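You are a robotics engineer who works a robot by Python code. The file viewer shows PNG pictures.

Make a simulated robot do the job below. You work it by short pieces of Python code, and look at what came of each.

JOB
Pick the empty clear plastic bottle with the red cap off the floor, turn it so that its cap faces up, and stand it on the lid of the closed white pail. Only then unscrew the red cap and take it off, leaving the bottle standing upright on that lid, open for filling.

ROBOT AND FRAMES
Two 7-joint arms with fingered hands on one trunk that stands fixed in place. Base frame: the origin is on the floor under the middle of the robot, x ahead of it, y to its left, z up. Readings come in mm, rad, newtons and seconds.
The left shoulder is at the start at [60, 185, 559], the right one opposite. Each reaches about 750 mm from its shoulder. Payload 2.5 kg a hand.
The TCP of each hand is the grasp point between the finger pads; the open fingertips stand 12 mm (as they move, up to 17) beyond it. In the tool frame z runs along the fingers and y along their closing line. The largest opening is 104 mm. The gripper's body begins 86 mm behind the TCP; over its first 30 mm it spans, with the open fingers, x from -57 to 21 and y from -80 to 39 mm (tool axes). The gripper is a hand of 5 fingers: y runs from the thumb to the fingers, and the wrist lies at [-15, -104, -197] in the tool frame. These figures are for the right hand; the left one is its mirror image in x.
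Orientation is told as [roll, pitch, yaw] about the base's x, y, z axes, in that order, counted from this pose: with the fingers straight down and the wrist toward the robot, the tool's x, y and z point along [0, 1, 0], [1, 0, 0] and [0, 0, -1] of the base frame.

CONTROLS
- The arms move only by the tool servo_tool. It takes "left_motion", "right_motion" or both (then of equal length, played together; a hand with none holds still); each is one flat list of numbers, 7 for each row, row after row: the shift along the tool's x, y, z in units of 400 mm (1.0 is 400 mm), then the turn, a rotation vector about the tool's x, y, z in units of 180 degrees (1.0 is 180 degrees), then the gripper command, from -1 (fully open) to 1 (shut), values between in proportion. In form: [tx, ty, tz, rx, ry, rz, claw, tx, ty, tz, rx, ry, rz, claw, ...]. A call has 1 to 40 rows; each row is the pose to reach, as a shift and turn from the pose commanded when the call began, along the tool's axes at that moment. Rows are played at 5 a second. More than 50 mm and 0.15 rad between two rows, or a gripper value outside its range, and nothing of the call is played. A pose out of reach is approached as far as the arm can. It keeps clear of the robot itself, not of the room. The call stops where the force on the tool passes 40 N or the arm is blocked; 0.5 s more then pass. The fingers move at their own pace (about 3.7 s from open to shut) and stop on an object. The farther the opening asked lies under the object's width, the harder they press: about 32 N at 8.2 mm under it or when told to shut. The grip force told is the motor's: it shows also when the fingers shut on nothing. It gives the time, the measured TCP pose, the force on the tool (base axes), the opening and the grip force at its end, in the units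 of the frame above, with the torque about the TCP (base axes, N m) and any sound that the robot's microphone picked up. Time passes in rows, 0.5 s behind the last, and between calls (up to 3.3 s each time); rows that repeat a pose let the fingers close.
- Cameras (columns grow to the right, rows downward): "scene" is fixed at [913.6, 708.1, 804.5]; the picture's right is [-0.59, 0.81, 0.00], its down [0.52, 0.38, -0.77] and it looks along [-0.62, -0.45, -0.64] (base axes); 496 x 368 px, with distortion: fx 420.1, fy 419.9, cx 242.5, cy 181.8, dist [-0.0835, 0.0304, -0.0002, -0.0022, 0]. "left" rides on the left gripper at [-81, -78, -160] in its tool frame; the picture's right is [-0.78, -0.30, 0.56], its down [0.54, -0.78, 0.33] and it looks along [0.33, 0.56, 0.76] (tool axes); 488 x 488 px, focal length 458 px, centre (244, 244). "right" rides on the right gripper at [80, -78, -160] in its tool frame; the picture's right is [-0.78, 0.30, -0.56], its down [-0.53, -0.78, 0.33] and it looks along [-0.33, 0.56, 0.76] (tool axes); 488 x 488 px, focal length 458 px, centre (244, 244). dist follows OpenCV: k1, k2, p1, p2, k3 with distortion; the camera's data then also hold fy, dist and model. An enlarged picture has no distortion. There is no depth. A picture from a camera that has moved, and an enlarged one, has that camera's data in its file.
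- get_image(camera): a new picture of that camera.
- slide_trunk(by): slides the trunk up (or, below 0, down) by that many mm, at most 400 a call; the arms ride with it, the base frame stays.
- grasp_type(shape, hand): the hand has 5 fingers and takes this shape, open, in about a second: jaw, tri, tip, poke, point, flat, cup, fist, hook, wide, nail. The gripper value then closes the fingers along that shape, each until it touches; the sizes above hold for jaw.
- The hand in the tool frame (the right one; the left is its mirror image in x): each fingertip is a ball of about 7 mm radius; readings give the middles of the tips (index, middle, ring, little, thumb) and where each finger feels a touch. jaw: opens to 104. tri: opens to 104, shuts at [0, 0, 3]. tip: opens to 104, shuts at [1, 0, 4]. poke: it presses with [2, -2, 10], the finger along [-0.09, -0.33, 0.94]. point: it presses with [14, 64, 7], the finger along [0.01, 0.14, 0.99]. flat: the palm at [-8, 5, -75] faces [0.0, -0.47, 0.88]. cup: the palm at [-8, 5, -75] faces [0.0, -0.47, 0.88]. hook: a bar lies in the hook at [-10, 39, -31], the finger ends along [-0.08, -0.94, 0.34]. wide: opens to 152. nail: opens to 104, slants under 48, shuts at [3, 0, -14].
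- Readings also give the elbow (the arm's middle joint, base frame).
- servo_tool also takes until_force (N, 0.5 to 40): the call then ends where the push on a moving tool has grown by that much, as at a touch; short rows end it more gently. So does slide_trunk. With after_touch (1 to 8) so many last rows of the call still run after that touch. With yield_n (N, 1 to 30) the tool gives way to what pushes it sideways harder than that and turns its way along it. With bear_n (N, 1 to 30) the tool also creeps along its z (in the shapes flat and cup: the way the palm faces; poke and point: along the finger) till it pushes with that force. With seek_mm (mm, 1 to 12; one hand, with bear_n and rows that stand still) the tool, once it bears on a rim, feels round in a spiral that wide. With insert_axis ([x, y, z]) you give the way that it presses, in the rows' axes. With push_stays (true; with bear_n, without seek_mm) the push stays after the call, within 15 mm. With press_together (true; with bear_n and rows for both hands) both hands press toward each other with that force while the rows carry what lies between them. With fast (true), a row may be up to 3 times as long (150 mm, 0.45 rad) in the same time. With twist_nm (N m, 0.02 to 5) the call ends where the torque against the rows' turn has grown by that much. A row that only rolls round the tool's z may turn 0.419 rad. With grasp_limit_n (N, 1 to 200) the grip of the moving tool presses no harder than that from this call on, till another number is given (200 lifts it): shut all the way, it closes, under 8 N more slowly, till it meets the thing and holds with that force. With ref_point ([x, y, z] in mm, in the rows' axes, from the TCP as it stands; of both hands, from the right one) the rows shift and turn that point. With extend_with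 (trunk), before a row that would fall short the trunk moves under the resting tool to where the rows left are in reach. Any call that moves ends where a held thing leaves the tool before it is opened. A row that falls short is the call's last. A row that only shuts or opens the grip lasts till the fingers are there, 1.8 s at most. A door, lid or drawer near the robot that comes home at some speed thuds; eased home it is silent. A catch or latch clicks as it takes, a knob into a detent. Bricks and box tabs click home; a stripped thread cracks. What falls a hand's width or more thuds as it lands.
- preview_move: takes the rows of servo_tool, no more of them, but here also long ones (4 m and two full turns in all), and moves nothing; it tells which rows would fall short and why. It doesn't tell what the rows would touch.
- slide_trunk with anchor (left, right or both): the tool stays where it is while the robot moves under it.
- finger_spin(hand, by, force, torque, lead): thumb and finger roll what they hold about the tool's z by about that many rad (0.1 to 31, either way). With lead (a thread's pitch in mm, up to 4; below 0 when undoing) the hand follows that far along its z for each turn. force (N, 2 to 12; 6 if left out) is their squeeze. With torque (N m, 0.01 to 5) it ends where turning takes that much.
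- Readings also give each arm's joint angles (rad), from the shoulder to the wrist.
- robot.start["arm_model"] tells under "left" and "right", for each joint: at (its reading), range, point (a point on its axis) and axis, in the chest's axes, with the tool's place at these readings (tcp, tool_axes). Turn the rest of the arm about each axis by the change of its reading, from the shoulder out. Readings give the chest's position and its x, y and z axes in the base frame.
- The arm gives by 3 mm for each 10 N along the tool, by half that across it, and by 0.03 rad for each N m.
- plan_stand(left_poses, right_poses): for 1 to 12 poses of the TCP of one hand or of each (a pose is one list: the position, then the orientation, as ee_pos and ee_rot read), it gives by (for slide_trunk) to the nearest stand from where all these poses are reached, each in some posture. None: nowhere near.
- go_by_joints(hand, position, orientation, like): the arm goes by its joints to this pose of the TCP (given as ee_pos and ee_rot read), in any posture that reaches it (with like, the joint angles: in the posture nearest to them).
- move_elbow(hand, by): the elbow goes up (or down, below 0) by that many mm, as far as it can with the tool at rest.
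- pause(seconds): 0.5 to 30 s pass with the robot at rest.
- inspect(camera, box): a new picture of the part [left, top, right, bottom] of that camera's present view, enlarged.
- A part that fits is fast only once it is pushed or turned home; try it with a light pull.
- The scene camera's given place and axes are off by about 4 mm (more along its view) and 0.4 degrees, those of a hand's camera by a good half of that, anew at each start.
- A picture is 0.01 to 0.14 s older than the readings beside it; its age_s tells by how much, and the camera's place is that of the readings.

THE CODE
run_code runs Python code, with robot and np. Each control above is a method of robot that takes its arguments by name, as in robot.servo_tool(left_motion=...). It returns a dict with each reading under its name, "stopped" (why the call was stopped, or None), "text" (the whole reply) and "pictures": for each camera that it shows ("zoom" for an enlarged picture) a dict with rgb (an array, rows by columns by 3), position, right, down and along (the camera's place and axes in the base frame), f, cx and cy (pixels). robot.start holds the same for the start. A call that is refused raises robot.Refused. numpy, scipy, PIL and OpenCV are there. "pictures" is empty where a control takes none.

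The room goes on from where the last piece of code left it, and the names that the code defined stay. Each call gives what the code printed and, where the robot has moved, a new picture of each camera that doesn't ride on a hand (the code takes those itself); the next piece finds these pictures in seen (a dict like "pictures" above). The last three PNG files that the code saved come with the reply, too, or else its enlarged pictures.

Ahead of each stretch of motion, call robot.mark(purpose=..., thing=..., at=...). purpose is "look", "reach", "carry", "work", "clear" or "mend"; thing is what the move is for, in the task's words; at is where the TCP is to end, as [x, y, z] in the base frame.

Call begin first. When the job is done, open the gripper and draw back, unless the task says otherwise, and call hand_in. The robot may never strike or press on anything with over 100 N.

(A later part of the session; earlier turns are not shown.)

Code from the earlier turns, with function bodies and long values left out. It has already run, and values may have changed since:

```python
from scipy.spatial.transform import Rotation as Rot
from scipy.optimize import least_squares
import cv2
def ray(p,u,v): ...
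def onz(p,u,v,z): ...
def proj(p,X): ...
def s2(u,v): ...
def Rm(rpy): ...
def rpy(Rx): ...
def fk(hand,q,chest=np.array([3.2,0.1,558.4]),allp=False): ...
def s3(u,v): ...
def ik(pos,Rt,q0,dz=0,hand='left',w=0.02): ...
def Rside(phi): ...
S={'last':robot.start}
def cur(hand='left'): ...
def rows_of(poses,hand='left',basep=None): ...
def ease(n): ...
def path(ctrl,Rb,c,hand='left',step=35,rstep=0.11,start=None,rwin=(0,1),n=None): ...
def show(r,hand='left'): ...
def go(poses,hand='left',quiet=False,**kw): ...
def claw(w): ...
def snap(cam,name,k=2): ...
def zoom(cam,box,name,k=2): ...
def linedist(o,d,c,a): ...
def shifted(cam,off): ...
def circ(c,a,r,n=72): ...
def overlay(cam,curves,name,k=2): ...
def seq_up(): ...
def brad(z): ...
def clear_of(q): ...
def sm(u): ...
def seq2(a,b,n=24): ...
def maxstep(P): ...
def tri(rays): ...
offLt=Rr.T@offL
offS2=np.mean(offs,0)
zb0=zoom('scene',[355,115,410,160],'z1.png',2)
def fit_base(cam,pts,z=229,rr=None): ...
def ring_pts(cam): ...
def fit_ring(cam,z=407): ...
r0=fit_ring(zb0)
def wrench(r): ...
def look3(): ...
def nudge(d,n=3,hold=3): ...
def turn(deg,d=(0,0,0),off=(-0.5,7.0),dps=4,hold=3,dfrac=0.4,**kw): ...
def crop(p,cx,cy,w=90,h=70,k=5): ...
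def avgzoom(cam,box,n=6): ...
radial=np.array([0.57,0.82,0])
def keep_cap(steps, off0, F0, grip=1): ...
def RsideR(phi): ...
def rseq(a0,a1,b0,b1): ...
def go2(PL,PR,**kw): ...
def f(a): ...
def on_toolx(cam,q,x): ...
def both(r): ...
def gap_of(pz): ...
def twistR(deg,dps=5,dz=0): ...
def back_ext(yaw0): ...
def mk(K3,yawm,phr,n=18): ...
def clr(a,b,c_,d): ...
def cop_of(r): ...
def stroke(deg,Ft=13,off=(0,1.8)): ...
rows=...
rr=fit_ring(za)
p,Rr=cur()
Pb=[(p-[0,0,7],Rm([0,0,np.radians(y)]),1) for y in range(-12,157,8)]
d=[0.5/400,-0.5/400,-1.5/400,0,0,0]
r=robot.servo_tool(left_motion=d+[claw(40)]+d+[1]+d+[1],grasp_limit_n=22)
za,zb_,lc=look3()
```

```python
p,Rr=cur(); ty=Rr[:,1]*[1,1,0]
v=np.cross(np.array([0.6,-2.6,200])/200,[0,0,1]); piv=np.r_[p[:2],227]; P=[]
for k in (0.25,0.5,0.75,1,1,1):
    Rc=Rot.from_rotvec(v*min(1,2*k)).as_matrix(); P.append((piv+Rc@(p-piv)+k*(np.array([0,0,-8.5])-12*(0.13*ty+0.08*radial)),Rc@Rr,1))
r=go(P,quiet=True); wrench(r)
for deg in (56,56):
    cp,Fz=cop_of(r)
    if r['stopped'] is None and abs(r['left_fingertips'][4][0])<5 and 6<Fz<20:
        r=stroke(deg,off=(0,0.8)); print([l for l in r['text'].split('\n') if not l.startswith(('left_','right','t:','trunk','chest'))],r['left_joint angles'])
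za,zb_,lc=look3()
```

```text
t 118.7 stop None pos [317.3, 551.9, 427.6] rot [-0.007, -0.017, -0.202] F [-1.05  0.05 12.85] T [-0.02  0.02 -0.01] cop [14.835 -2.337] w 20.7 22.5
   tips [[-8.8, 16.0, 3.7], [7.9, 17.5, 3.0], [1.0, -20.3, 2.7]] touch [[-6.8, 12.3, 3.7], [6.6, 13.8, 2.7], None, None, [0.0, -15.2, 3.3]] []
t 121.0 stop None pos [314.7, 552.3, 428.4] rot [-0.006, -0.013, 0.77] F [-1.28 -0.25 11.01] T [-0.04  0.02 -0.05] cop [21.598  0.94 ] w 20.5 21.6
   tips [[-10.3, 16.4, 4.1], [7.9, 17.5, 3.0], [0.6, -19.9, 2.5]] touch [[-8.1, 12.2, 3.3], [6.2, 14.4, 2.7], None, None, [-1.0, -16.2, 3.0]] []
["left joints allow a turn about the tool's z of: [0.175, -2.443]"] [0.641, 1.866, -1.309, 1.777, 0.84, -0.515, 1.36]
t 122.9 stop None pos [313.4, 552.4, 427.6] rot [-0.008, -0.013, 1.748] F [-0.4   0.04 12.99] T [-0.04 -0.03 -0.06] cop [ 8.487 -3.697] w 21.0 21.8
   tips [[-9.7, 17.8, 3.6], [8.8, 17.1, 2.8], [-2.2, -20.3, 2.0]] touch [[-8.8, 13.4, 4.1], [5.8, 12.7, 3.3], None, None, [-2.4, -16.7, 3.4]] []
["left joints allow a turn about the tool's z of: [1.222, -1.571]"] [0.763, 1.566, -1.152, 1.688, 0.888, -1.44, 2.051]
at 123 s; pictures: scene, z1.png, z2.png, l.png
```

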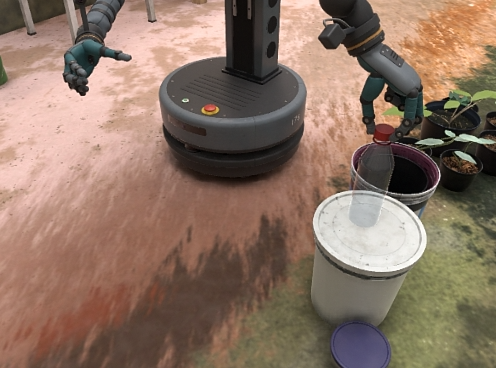

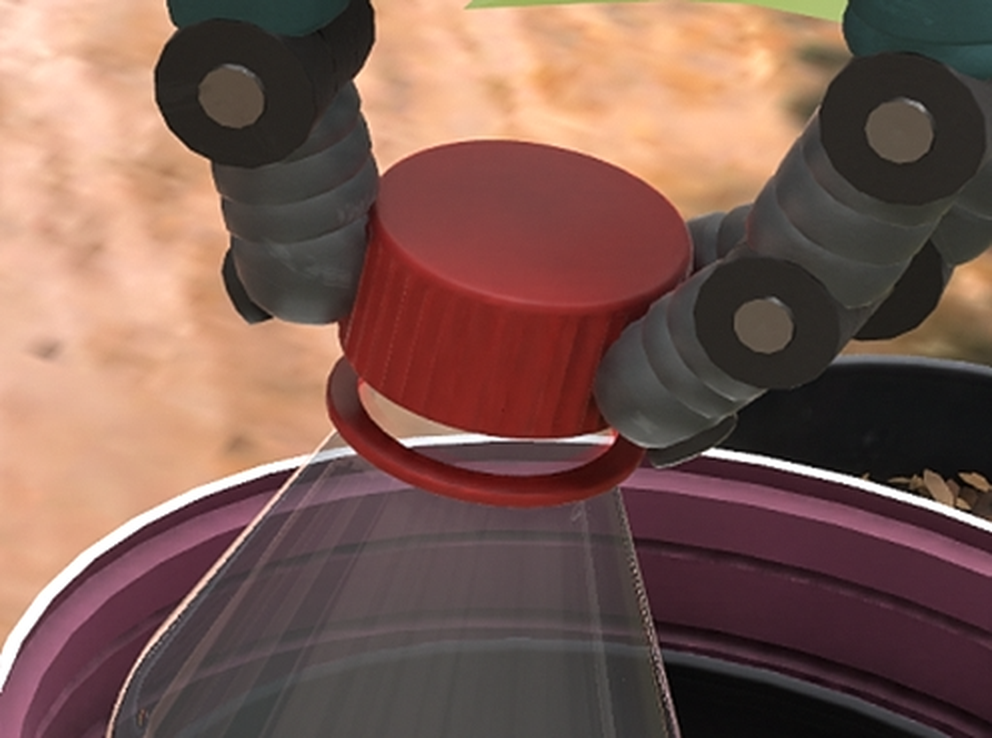

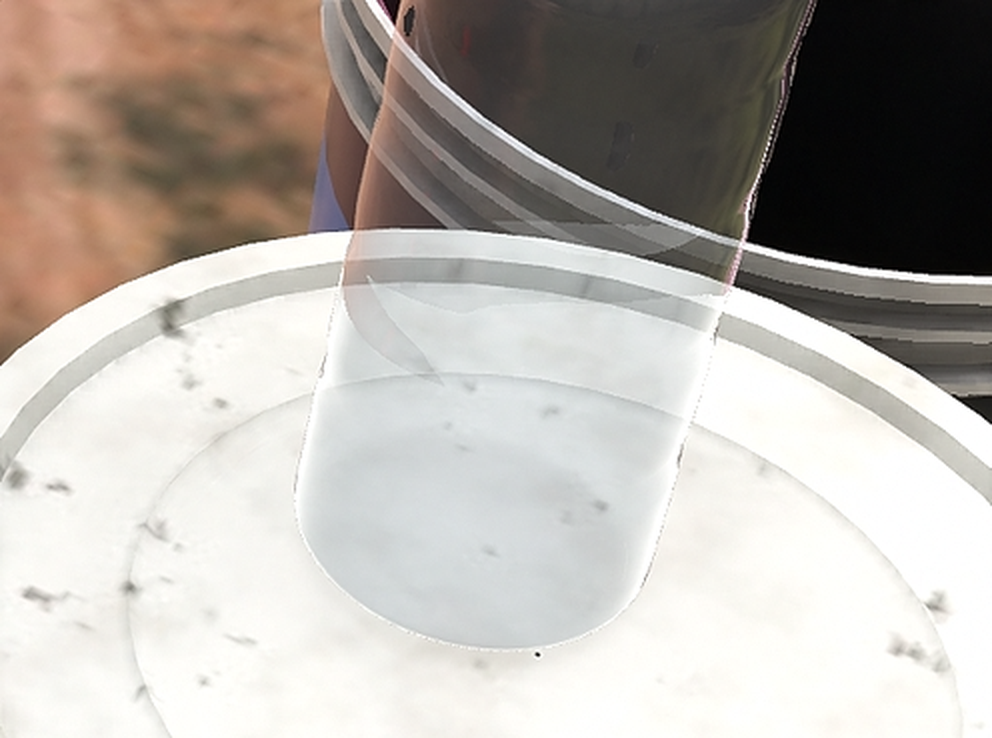

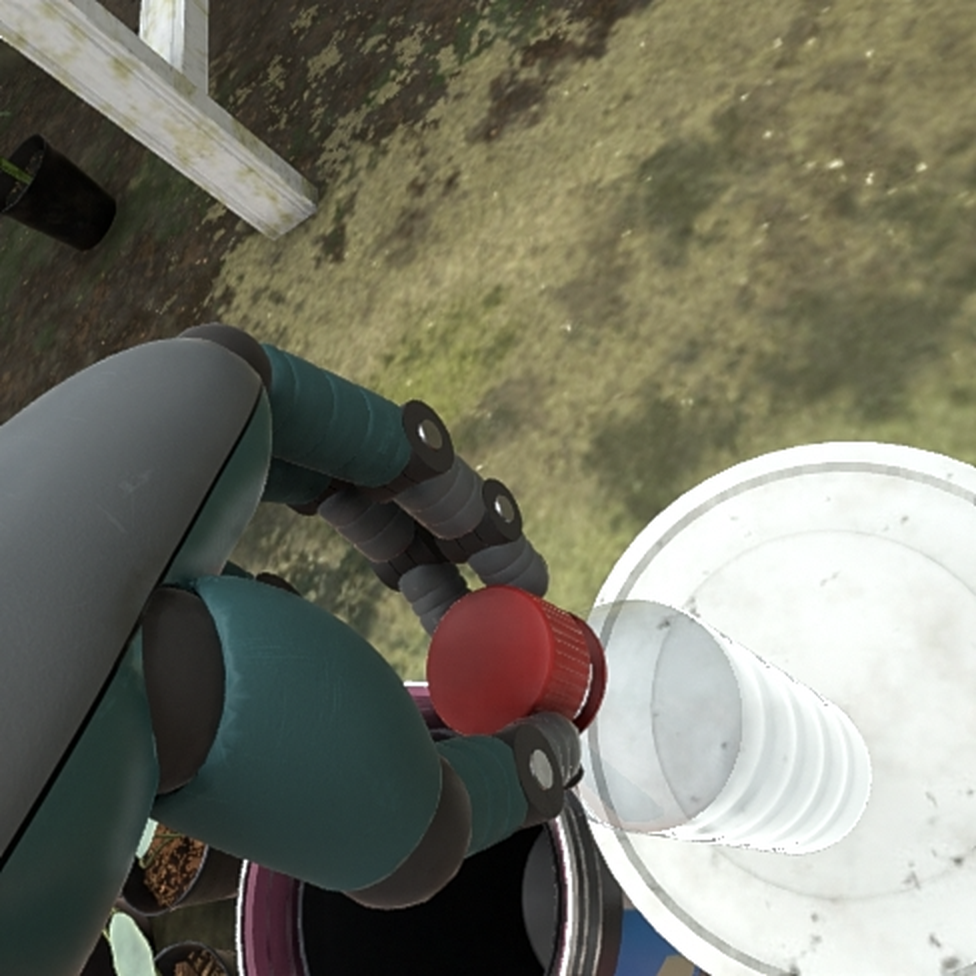

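```python
def gap_s(pz):
    im=cv2.resize(pz['rgb'],None,fx=4,fy=4,interpolation=cv2.INTER_CUBIC).astype(float)
    m=((im[...,0]>1.9*im[...,1])&(im[...,0]>1.9*im[...,2])&(im[...,0]>45)).astype(np.uint8)
    n,lab,st,_=cv2.connectedComponentsWithStats(m); m=np.isin(lab,[i for i in range(1,n) if st[i,4]>6000])
    ys,xs=np.nonzero(m); ym=ys.max(); xc=int(xs[ys>=ym-3].mean()); out=[]
    for x in range(xc-10,xc+50,4):
        col=m[:,x].astype(int); e=np.nonzero(np.diff(col)==-1)[0]
        if len(e)>=2: out.append(e[-1]-e[-2])
    return np.median(out)/2
print(gap_s(zb0),gap_s(za))
lz=zoom('left',[200,272,320,392],'l.png')
```

```text
40.5 69.5
at 123 s; pictures: l.png
```

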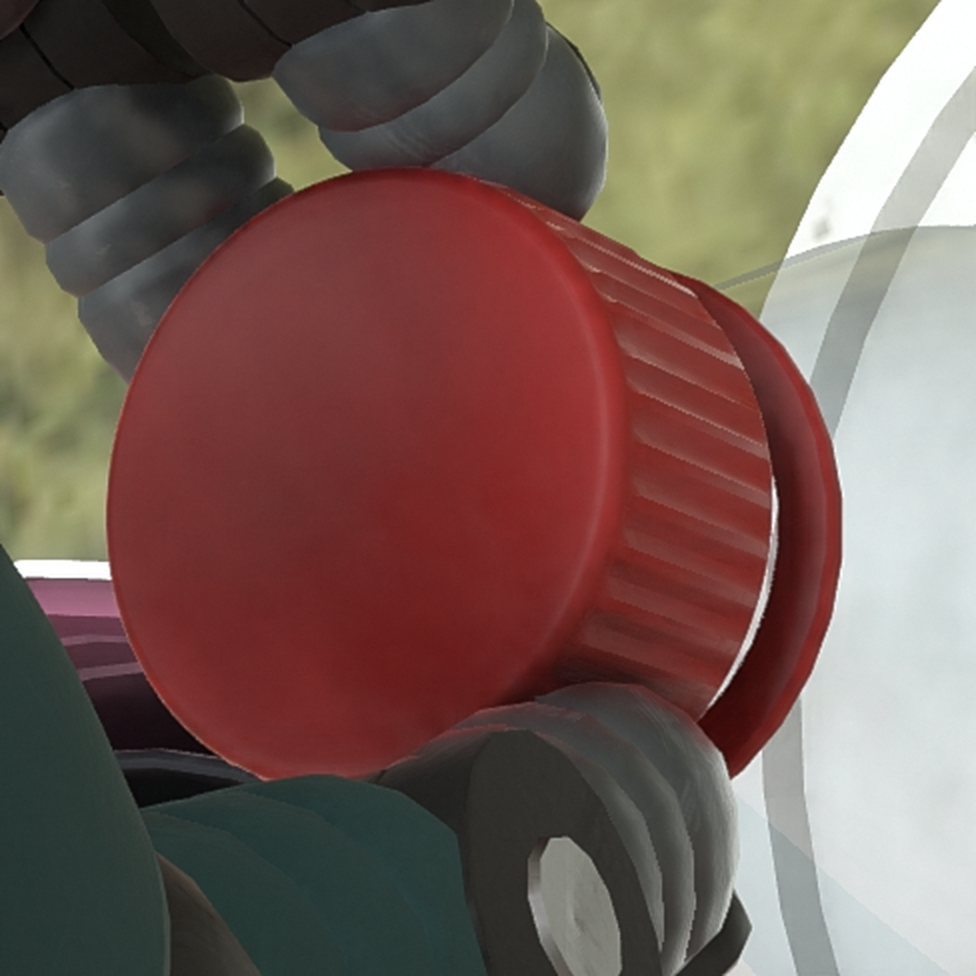

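```python
r=stroke(56,Ft=12,off=(-1.5,0.8)); print([l for l in r['text'].split('\n') if not l.startswith(('left_','right','t:','trunk','chest'))],r['left_joint angles'])
za,zb_,lc=look3(); print(gap_s(za))
```

```text
t 124.9 stop None pos [314.5, 551.4, 427.9] rot [0.0, -0.019, 2.729] F [-0.29  0.38 12.52] T [ 0.01 -0.02 -0.04] cop [ 6.251 -5.299] w 20.2 22.3
   tips [[-10.0, 16.3, 3.6], [8.4, 18.3, 2.9], [-1.0, -19.6, 3.4]] touch [[-7.8, 12.8, 4.2], [7.3, 13.8, 2.9], None, None, [-1.0, -16.6, 3.1]] []
["left joints allow a turn about the tool's z of: [2.094, -0.524]"] [0.929, 1.168, -1.004, 1.033, 0.995, -1.965, 2.489]
68.5
at 125 s; pictures: scene, z1.png, z2.png, l.png
```

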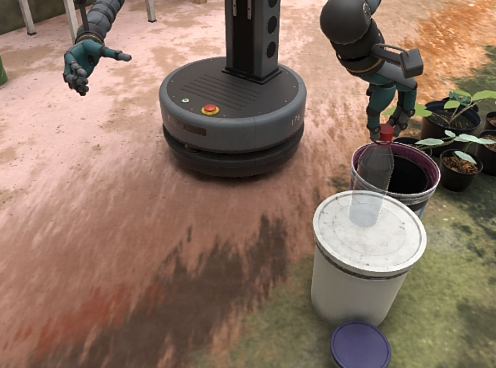

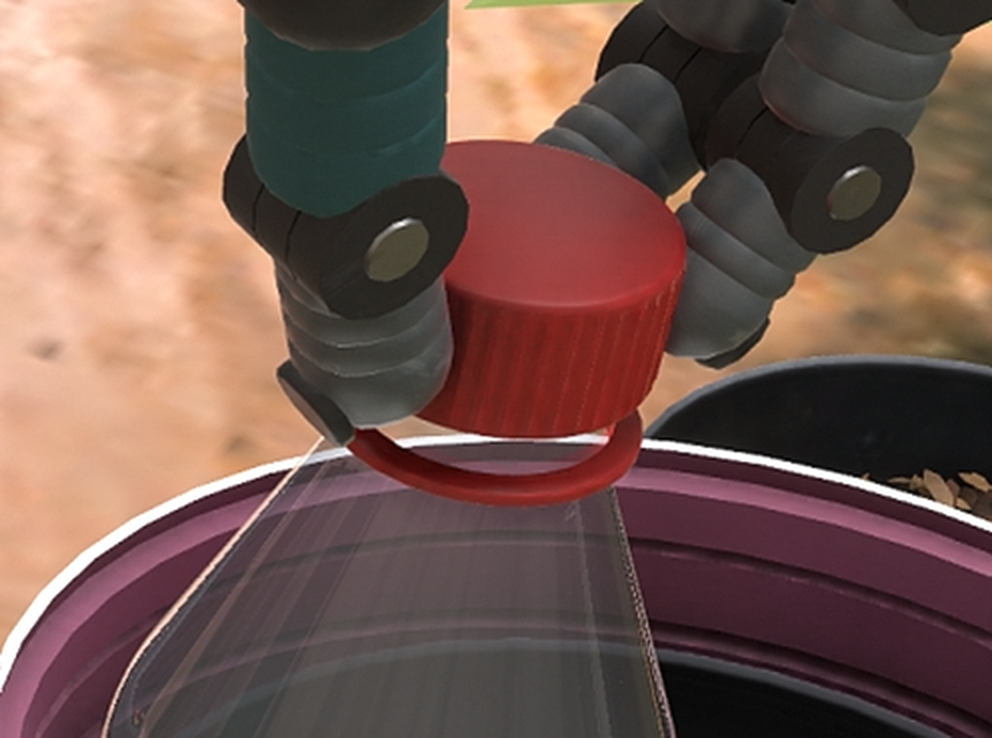

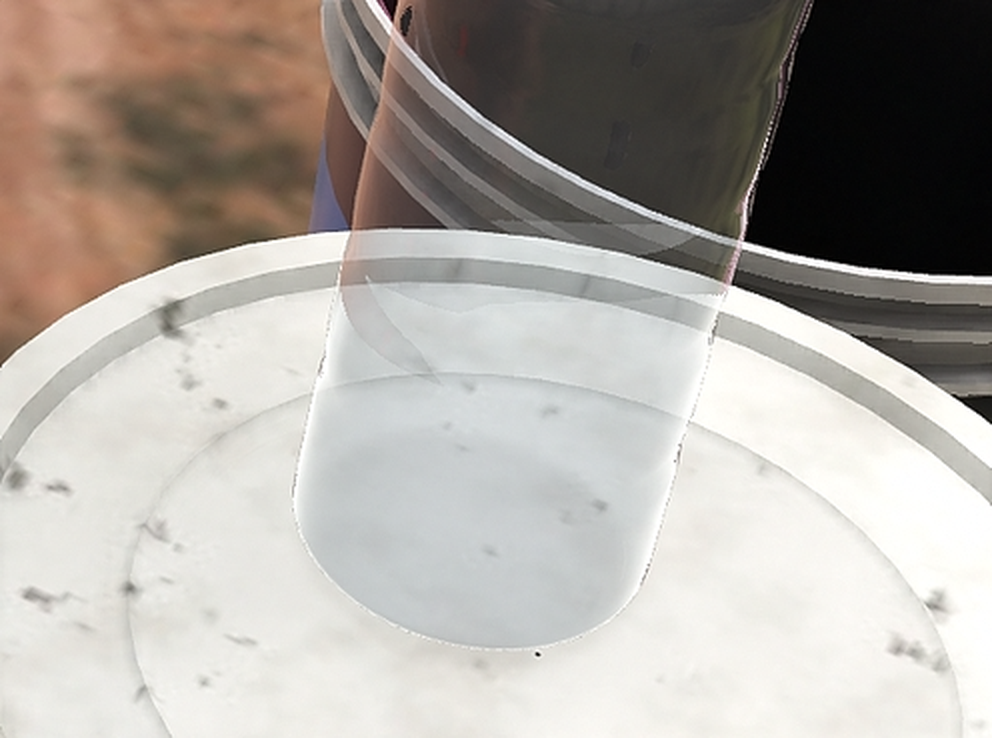

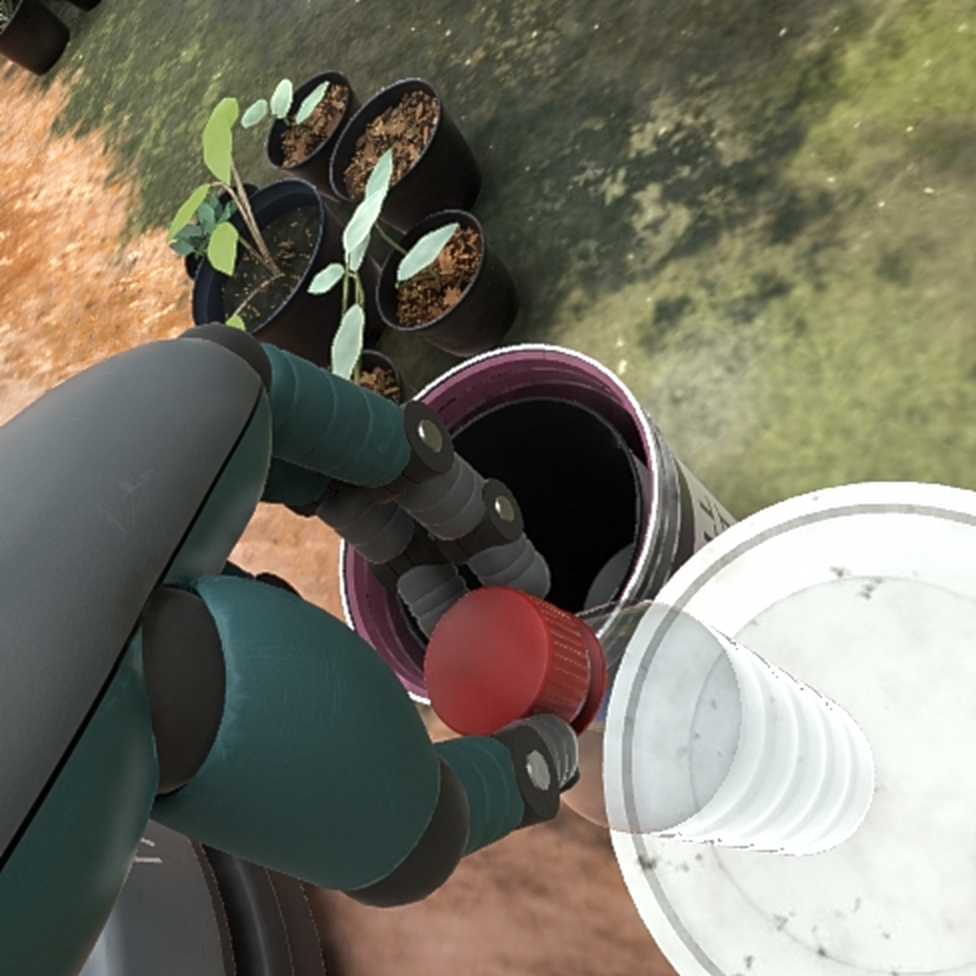

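```python
robot.mark(purpose='work',thing='the red cap: lift it off',at=(cur()[0]+[0,0,35]).tolist())
r=nudge([0,-0.2,13],n=7,hold=1)
za,zb_,lc=look3(); print(gap_s(za))
```

```text
t 126.7 stop None pos [315.5, 551.9, 435.0] rot [-0.001, -0.013, 2.726] F [-0.1 -0.1  0.8] T [0.03 0.   0.01] cop None w 20.8 22.6
   tips [[-6.4, 17.3, 3.7], [8.4, 18.3, 2.9], [-1.0, -19.6, 3.4]] touch [[-6.5, 13.5, 4.0], [6.6, 14.7, 3.6], None, None, [-1.3, -16.7, 3.1]] []
118.5
at 127 s; pictures: scene, z1.png, z2.png, l.png
```

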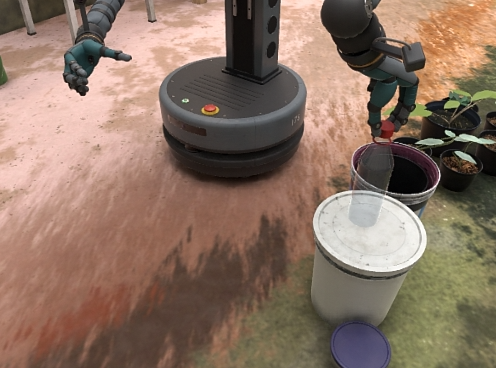

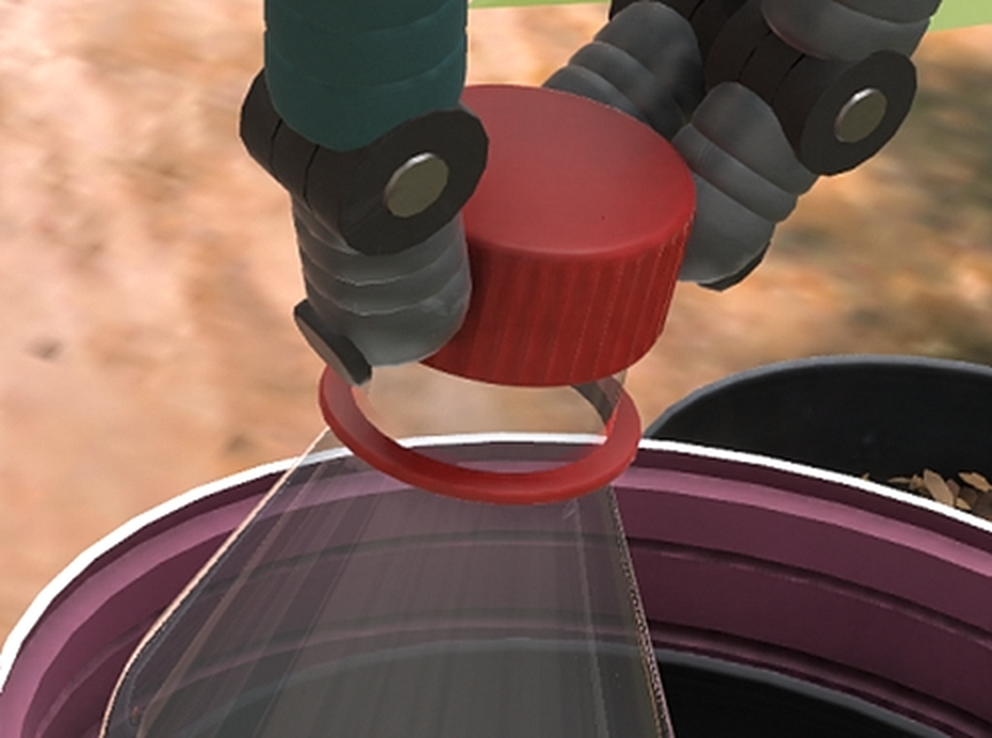

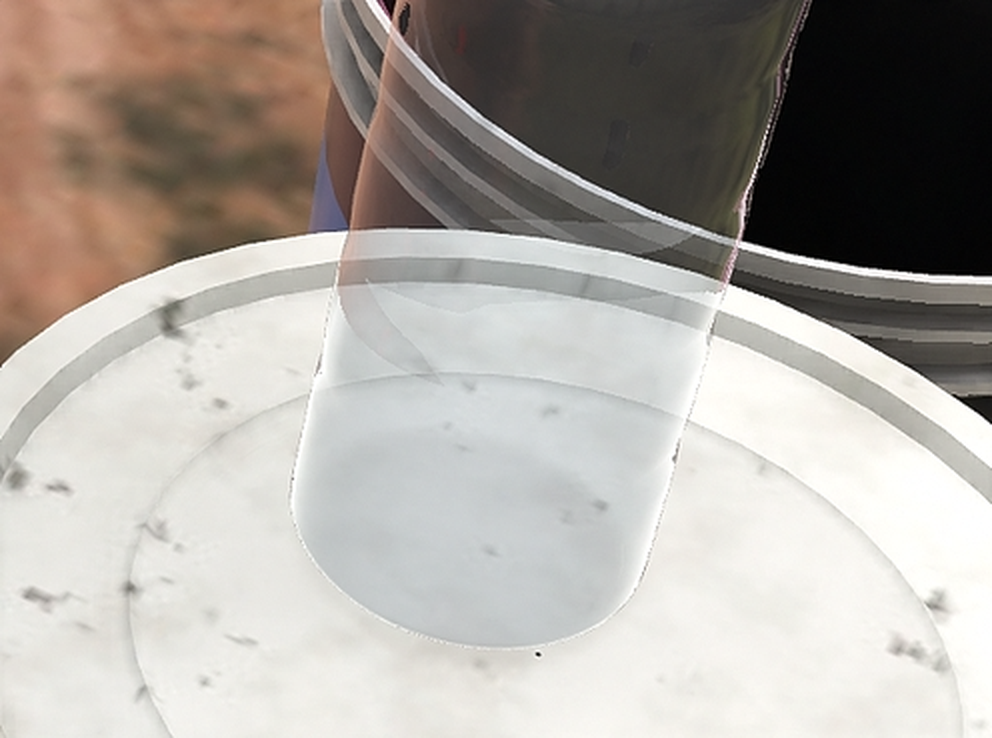

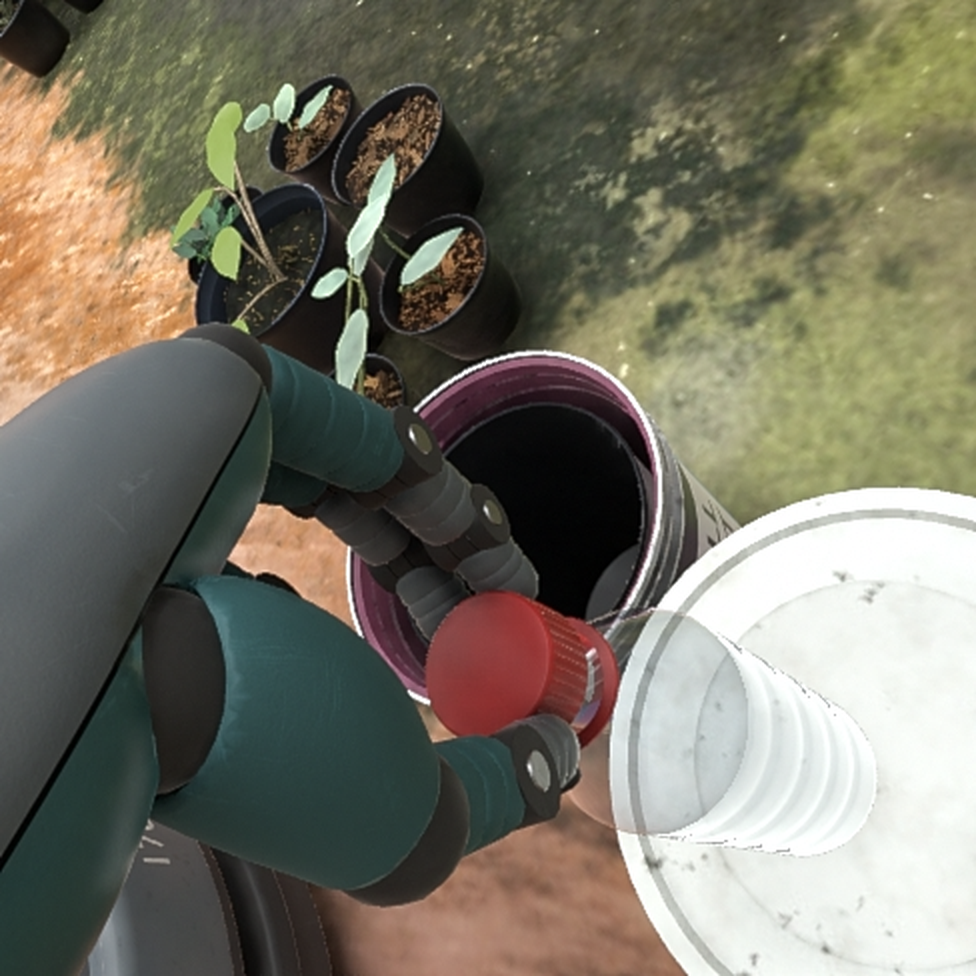

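```python
p,Rr=cur(); lcc=shifted(lc,Rr@offLt)
for z in (228,232):
    Pp=np.array([onz(lcc,*s2(*q),z) for q in [(975,492),(910,489),(830,503),(750,540),(680,598),(622,690),(610,770),(625,865),(670,945)]])
    r=least_squares(lambda a:np.hypot(Pp[:,0]-a[0],Pp[:,1]-a[1])-a[2],[330,570,100]); print(z,r.x,np.abs(r.fun).max())
LC=r.x[:2]; BB=np.array([316.,551.5])
hm=np.array([[-9,32,3,9],[9,32,3,9],[0,-32,2,9],[-10,45,-30,11],[10,45,-30,11],[-10,25,-80,15],[45,15,-80,14],[42,15,-45,11],[0,-45,-45,13],[-3,-50,-85,22],[35,-30,-110,22],[15,-65,-145,42],[15,-104,-197,45],[-85,-82,-168,24],[-45,-75,-158,14]])
def hclear(pos,R_):
    W=hm[:,:3]@R_.T+pos; zz=np.arange(227,429,4.); d=np.hypot(np.maximum(np.hypot(*(W[:,:2]-BB).T)[:,None]-brad(zz)[None],0),W[:,2:3]-zz[None]).min(1)-hm[:,3]; return d.min(),d.argmin()
for th in (110,125,140,155):
    q=np.r_[LC+70*np.array([np.cos(np.radians(th)),np.sin(np.radians(th))]),238]
    for yw in (15,25,35,45):
        R_=Rm([0,0,np.radians(yw)]); w=q+R_@[15,-104,-197]
        print(th,yw,q.round(),np.round(hclear(q,R_)),round(np.linalg.norm(w-[61,186,730])),round(np.linalg.norm(w-[61,186,560])))
```

```text
228 [334.666 571.804 109.263] 3.039989127227699
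232 [335.57  572.043 108.07 ] 3.006802543696736
110 15 [312. 638. 238.] [21. 13.] 549 480
110 25 [312. 638. 238.] [ 8. 13.] 536 465
110 35 [312. 638. 238.] [-3. 13.] 525 451
110 45 [312. 638. 238.] [-9. 13.] 516 441
125 15 [295. 629. 238.] [30.  5.] 538 467
125 25 [295. 629. 238.] [25. 13.] 525 452
125 35 [295. 629. 238.] [13. 13.] 513 438
125 45 [295. 629. 238.] [ 3. 13.] 504 428
140 15 [282. 617. 238.] [18.  5.] 525 452
140 25 [282. 617. 238.] [22.  5.] 512 437
140 35 [282. 617. 238.] [27.  5.] 500 423
140 45 [282. 617. 238.] [19. 13.] 491 412
155 15 [272. 602. 238.] [5. 5.] 511 435
155 25 [272. 602. 238.] [9. 5.] 498 420
155 35 [272. 602. 238.] [14.  5.] 486 406
155 45 [272. 602. 238.] [19.  5.] 477 395
at 127 s; pictures: none, as the robot has not moved
```

```python
Q=np.array([284,623,238.]); RQ=Rm([0,0,np.radians(29)]); print([round(hclear(Q+[0,0,h],RQ)[0]) for h in range(0,240,20)])
p,Rr=cur()
P=[(p+[0,0,h],Rr,1) for h in (3,7,12,19,28)]
P+=path([p+[0,0,60],Q+[10,-20,255],Q+[0,0,225]],RQ,1,start=(P[-1][0],Rr),n=20)
t_=robot.preview_move(left_motion=rows_of(P+[(Q+[0,0,100],RQ,1),(Q-[0,0,8],RQ,1)]))['text']; print(maxstep(P),t_.split('\n')[0],[round(hclear(a,b)[0]) for a,b,_ in P[4:]])
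if t_.startswith('every row'):
    robot.mark(purpose='carry',thing='the red cap, to the pail lid beside the bottle',at=Q.tolist())
    r=go(P)
lc=snap('left','l.png'); zs=zoom('scene',[310,70,470,260],'z1.png',3)
```

```text
[30, 30, 30, 32, 38, 40, 40, 41, 47, 54, 54, 60]
0.1384643363262654 left hand would fall short: row 27 (row 27: joint 1, 3 at its end (1 is at the shoulder); short by 34.0 mm and 0.0 rad; another posture of the arm reaches the last pose; with extend_with the robot looks for a place from which the rows are in reach) [28, 30, 33, 36, 40, 42, 45, 47, 48, 48, 48, 47, 47, 48, 49, 52, 55, 57, 60, 63, 62]
at 127 s; pictures: scene, l.png, z1.png
```

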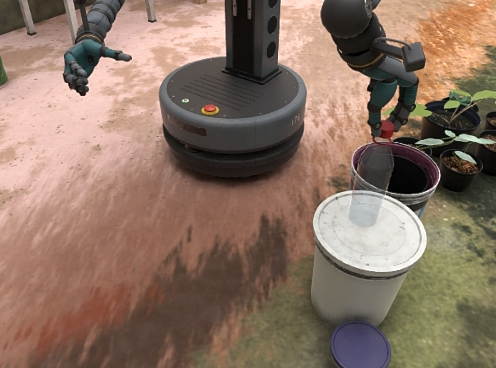

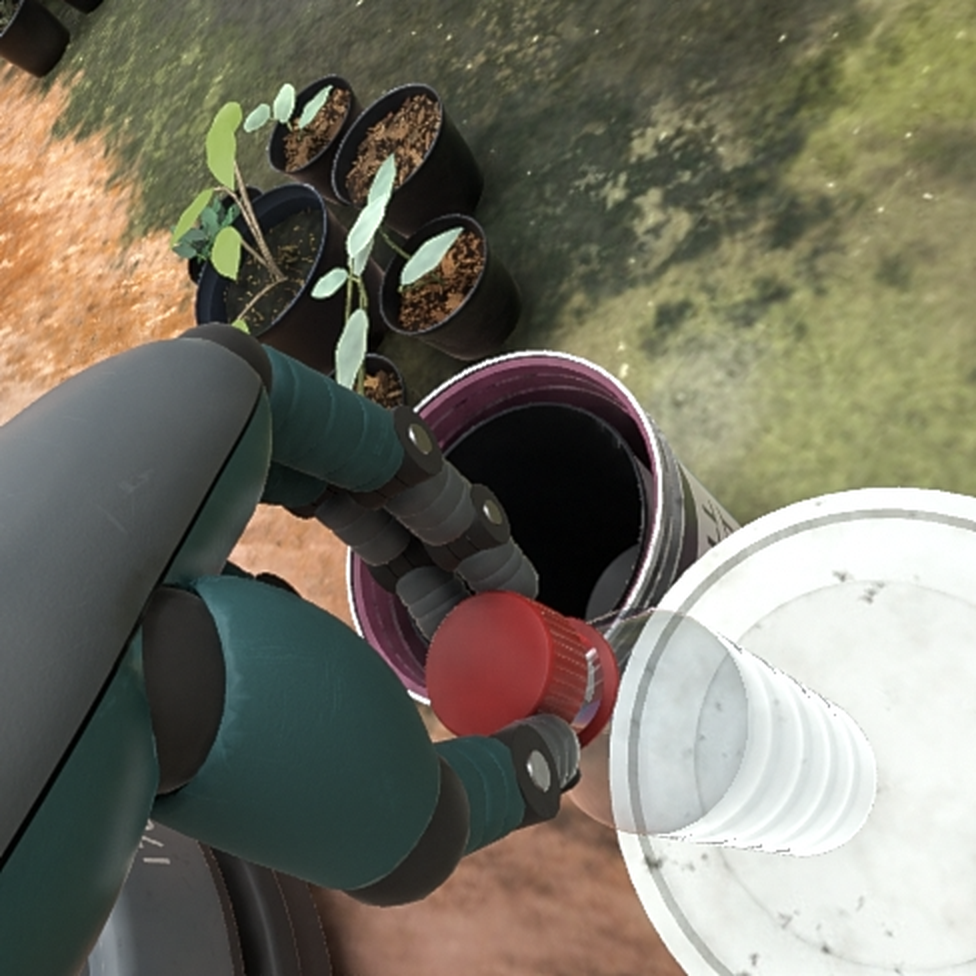

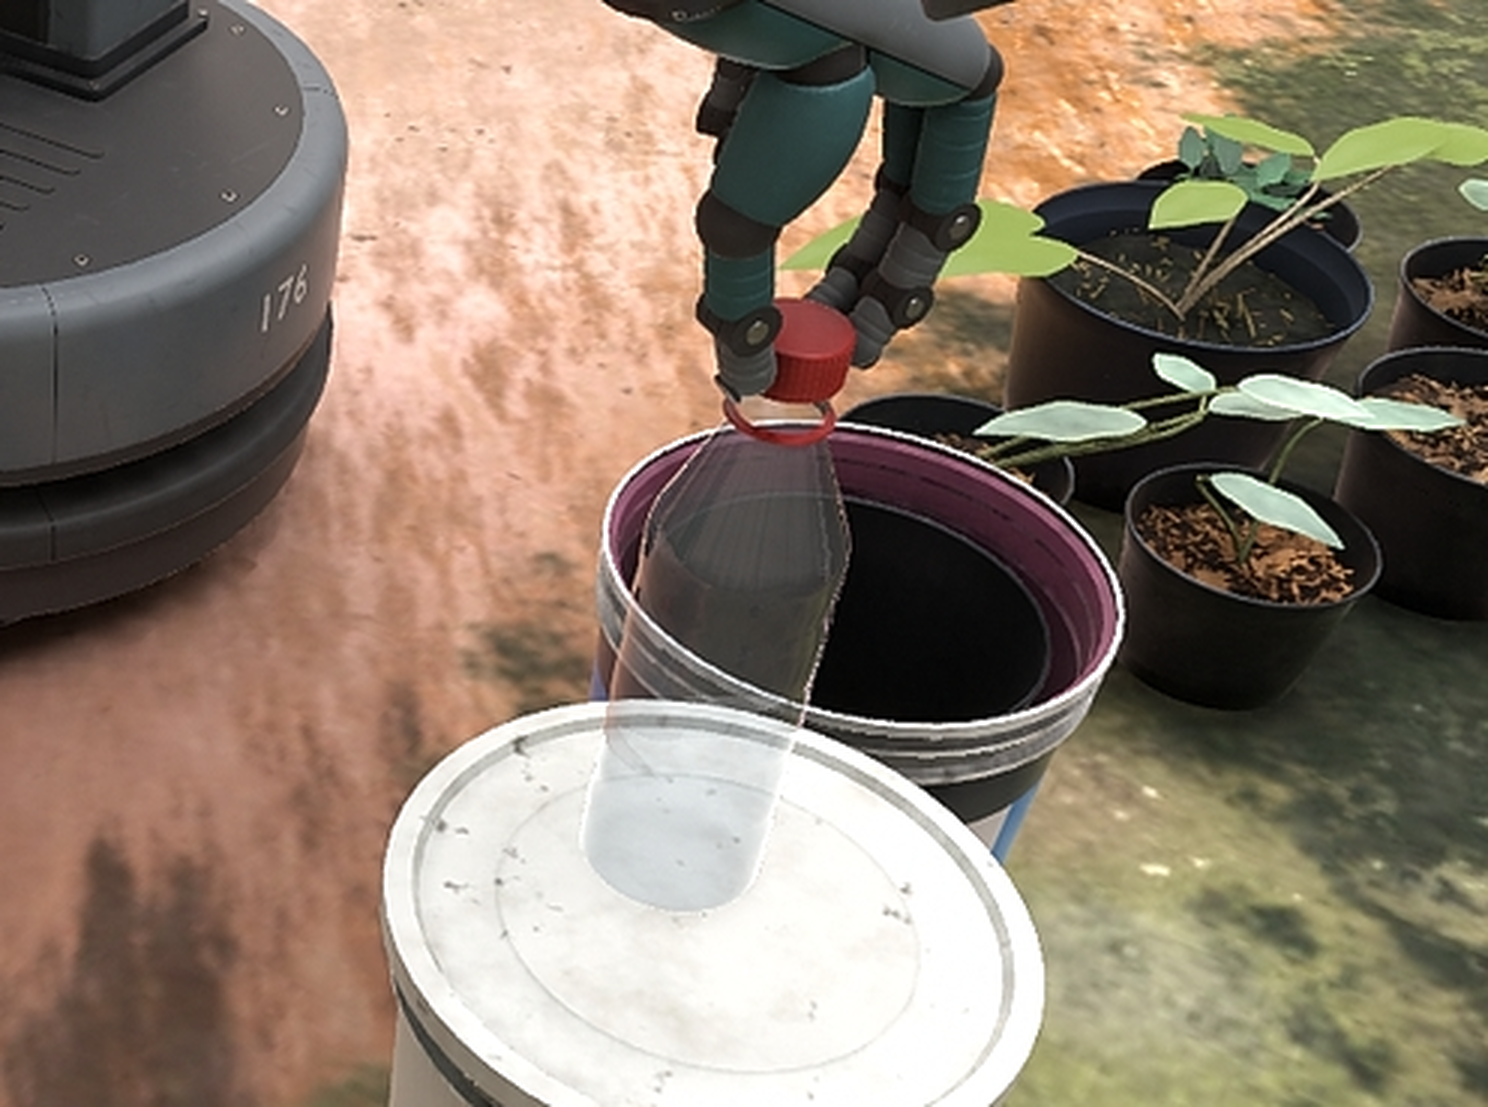

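```python
robot.mark(purpose='carry',thing='the red cap, to the pail lid beside the bottle',at=Q.tolist())
r=go(P)
lc=snap('left','l.png'); zs=zoom('scene',[310,70,470,260],'z1.png',3)
```

```text
stopped: None
t: 132.3
left_ee_pos: [283.4, 621.6, 463.0]
left_ee_rot: [0.006, 0.006, 0.51]
left_wrist_force: [0.0, -0.5, 0.6]
left_wrist_torque: [-0.03, -0.03, -0.02]
left_grip_width: 20.1
left_grasp_force: 22.1
left_shape: tri
left_fingertips: [[-7.9, 16.9, 3.6], [9.7, 17.3, 4.2], [25.4, -4.5, -66.4], [37.2, -4.6, -70.5], [1.0, -19.8, 3.1]]
left_touch: [[-6.0, 13.1, 3.6], [7.3, 13.2, 4.1], -, -, [1.5, -16.0, 1.8]]
left_joint angles: [1.115, 1.925, -1.59, 1.44, 1.822, -0.511, -0.044]
left_elbow: [-5.3, 446.1, 762.8]
left joints allow a turn about the tool's z of: [0.0, 0.0]
trunk travel left (down, up): [-284.0, 566.0]
chest position: [0.4, 3.1, 728.5]
at 132 s; pictures: scene, l.png, z1.png
```

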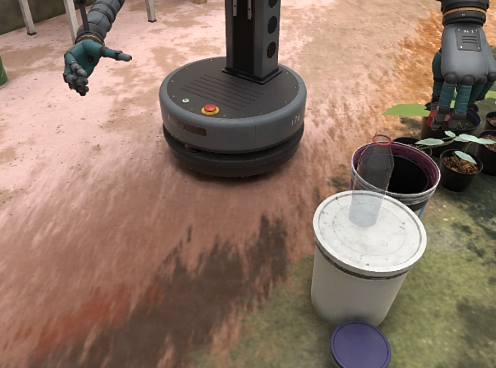

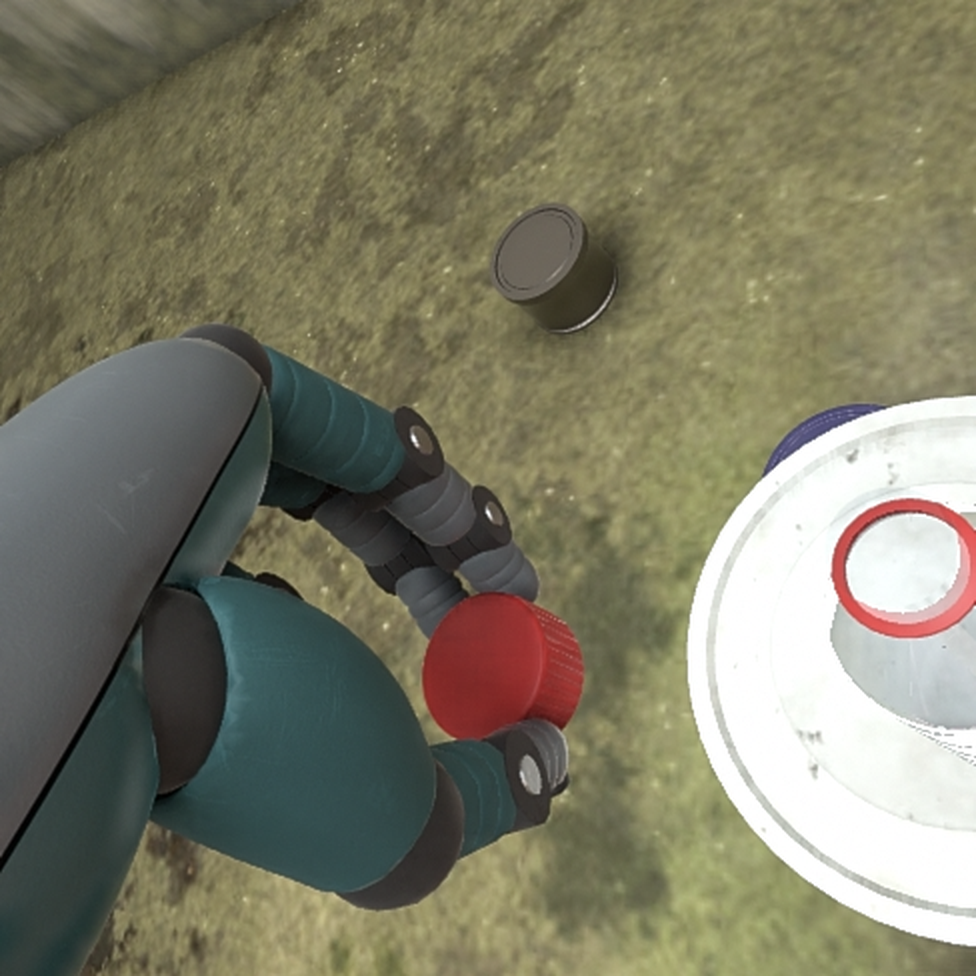

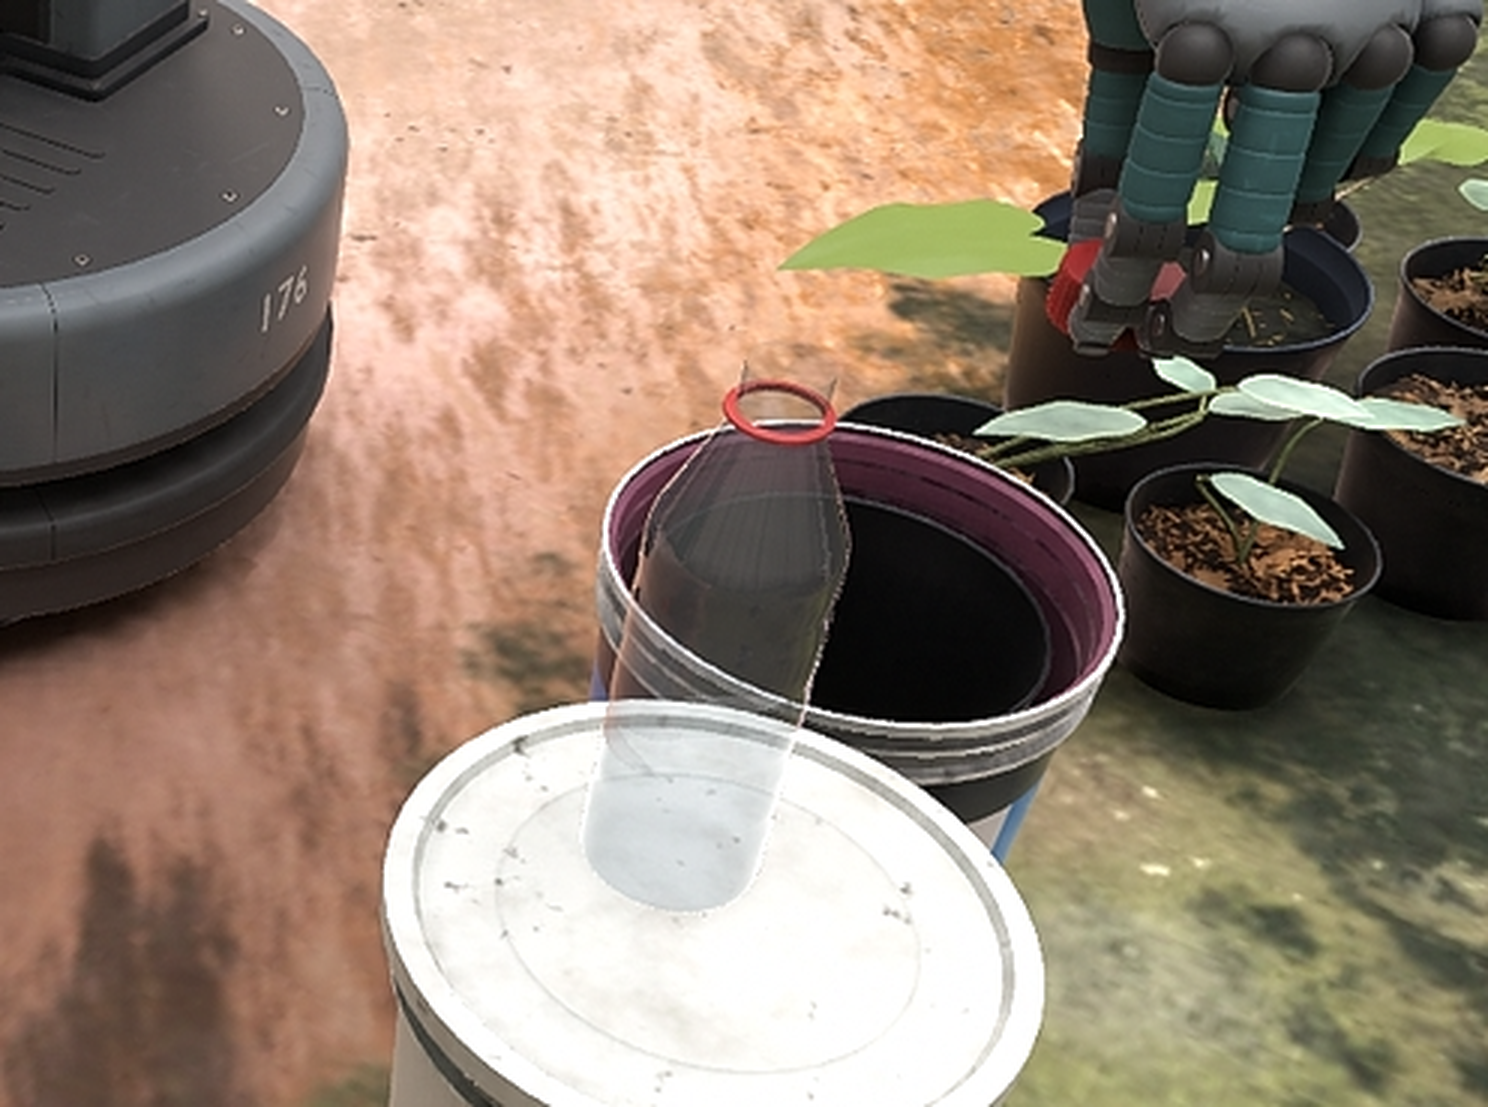

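```python
print(S['last']['right_elbow'],S['last']['right_ee_pos'])
r=robot.slide_trunk(by=-200); S['last']=r; show(r)
lc=snap('left','l.png'); zs=zoom('scene',[310,90,470,280],'z1.png',3)
p,Rr=cur(); print(robot.preview_move(left_motion=rows_of([(Q-[0,0,6],RQ,1)]))['text'].split('\n')[0])
overlay(shifted(lc,Rr@offLt),[circ(np.r_[Q[:2],227],np.array([0,0,1.]),16)],'l.png')
overlay(shifted(zs,offS2),[circ(np.r_[Q[:2],226],np.array([0,0,1.]),16)],'z1.png',3)
```

```text
[121.3, -298.8, 492.3] [447.4, 23.1, 449.3]
stopped: None
t: 135.3
left_ee_pos: [281.6, 620.6, 263.7]
left_ee_rot: [0.005, 0.006, 0.511]
left_wrist_force: [0.4, 0.6, 0.4]
left_wrist_torque: [-0.03, -0.02, 0.0]
left_grip_width: 20.1
left_grasp_force: 22.0
left_shape: tri
left_fingertips: [[-7.9, 16.9, 3.6], [9.7, 17.3, 4.2], [25.4, -4.5, -66.4], [37.2, -4.6, -70.5], [1.0, -19.8, 3.1]]
left_touch: [[-5.3, 12.9, 4.5], [7.5, 14.3, 3.9], -, -, [1.0, -15.9, 2.6]]
left_joint angles: [1.138, 1.927, -1.6, 1.438, 1.81, -0.518, -0.042]
left_elbow: [-7.0, 444.9, 560.9]
trunk travel left (down, up): [-84.0, 766.0]
chest position: [0.2, 1.8, 529.4]
every row is in reach
at 135 s; pictures: scene, l.png, z1.png
```

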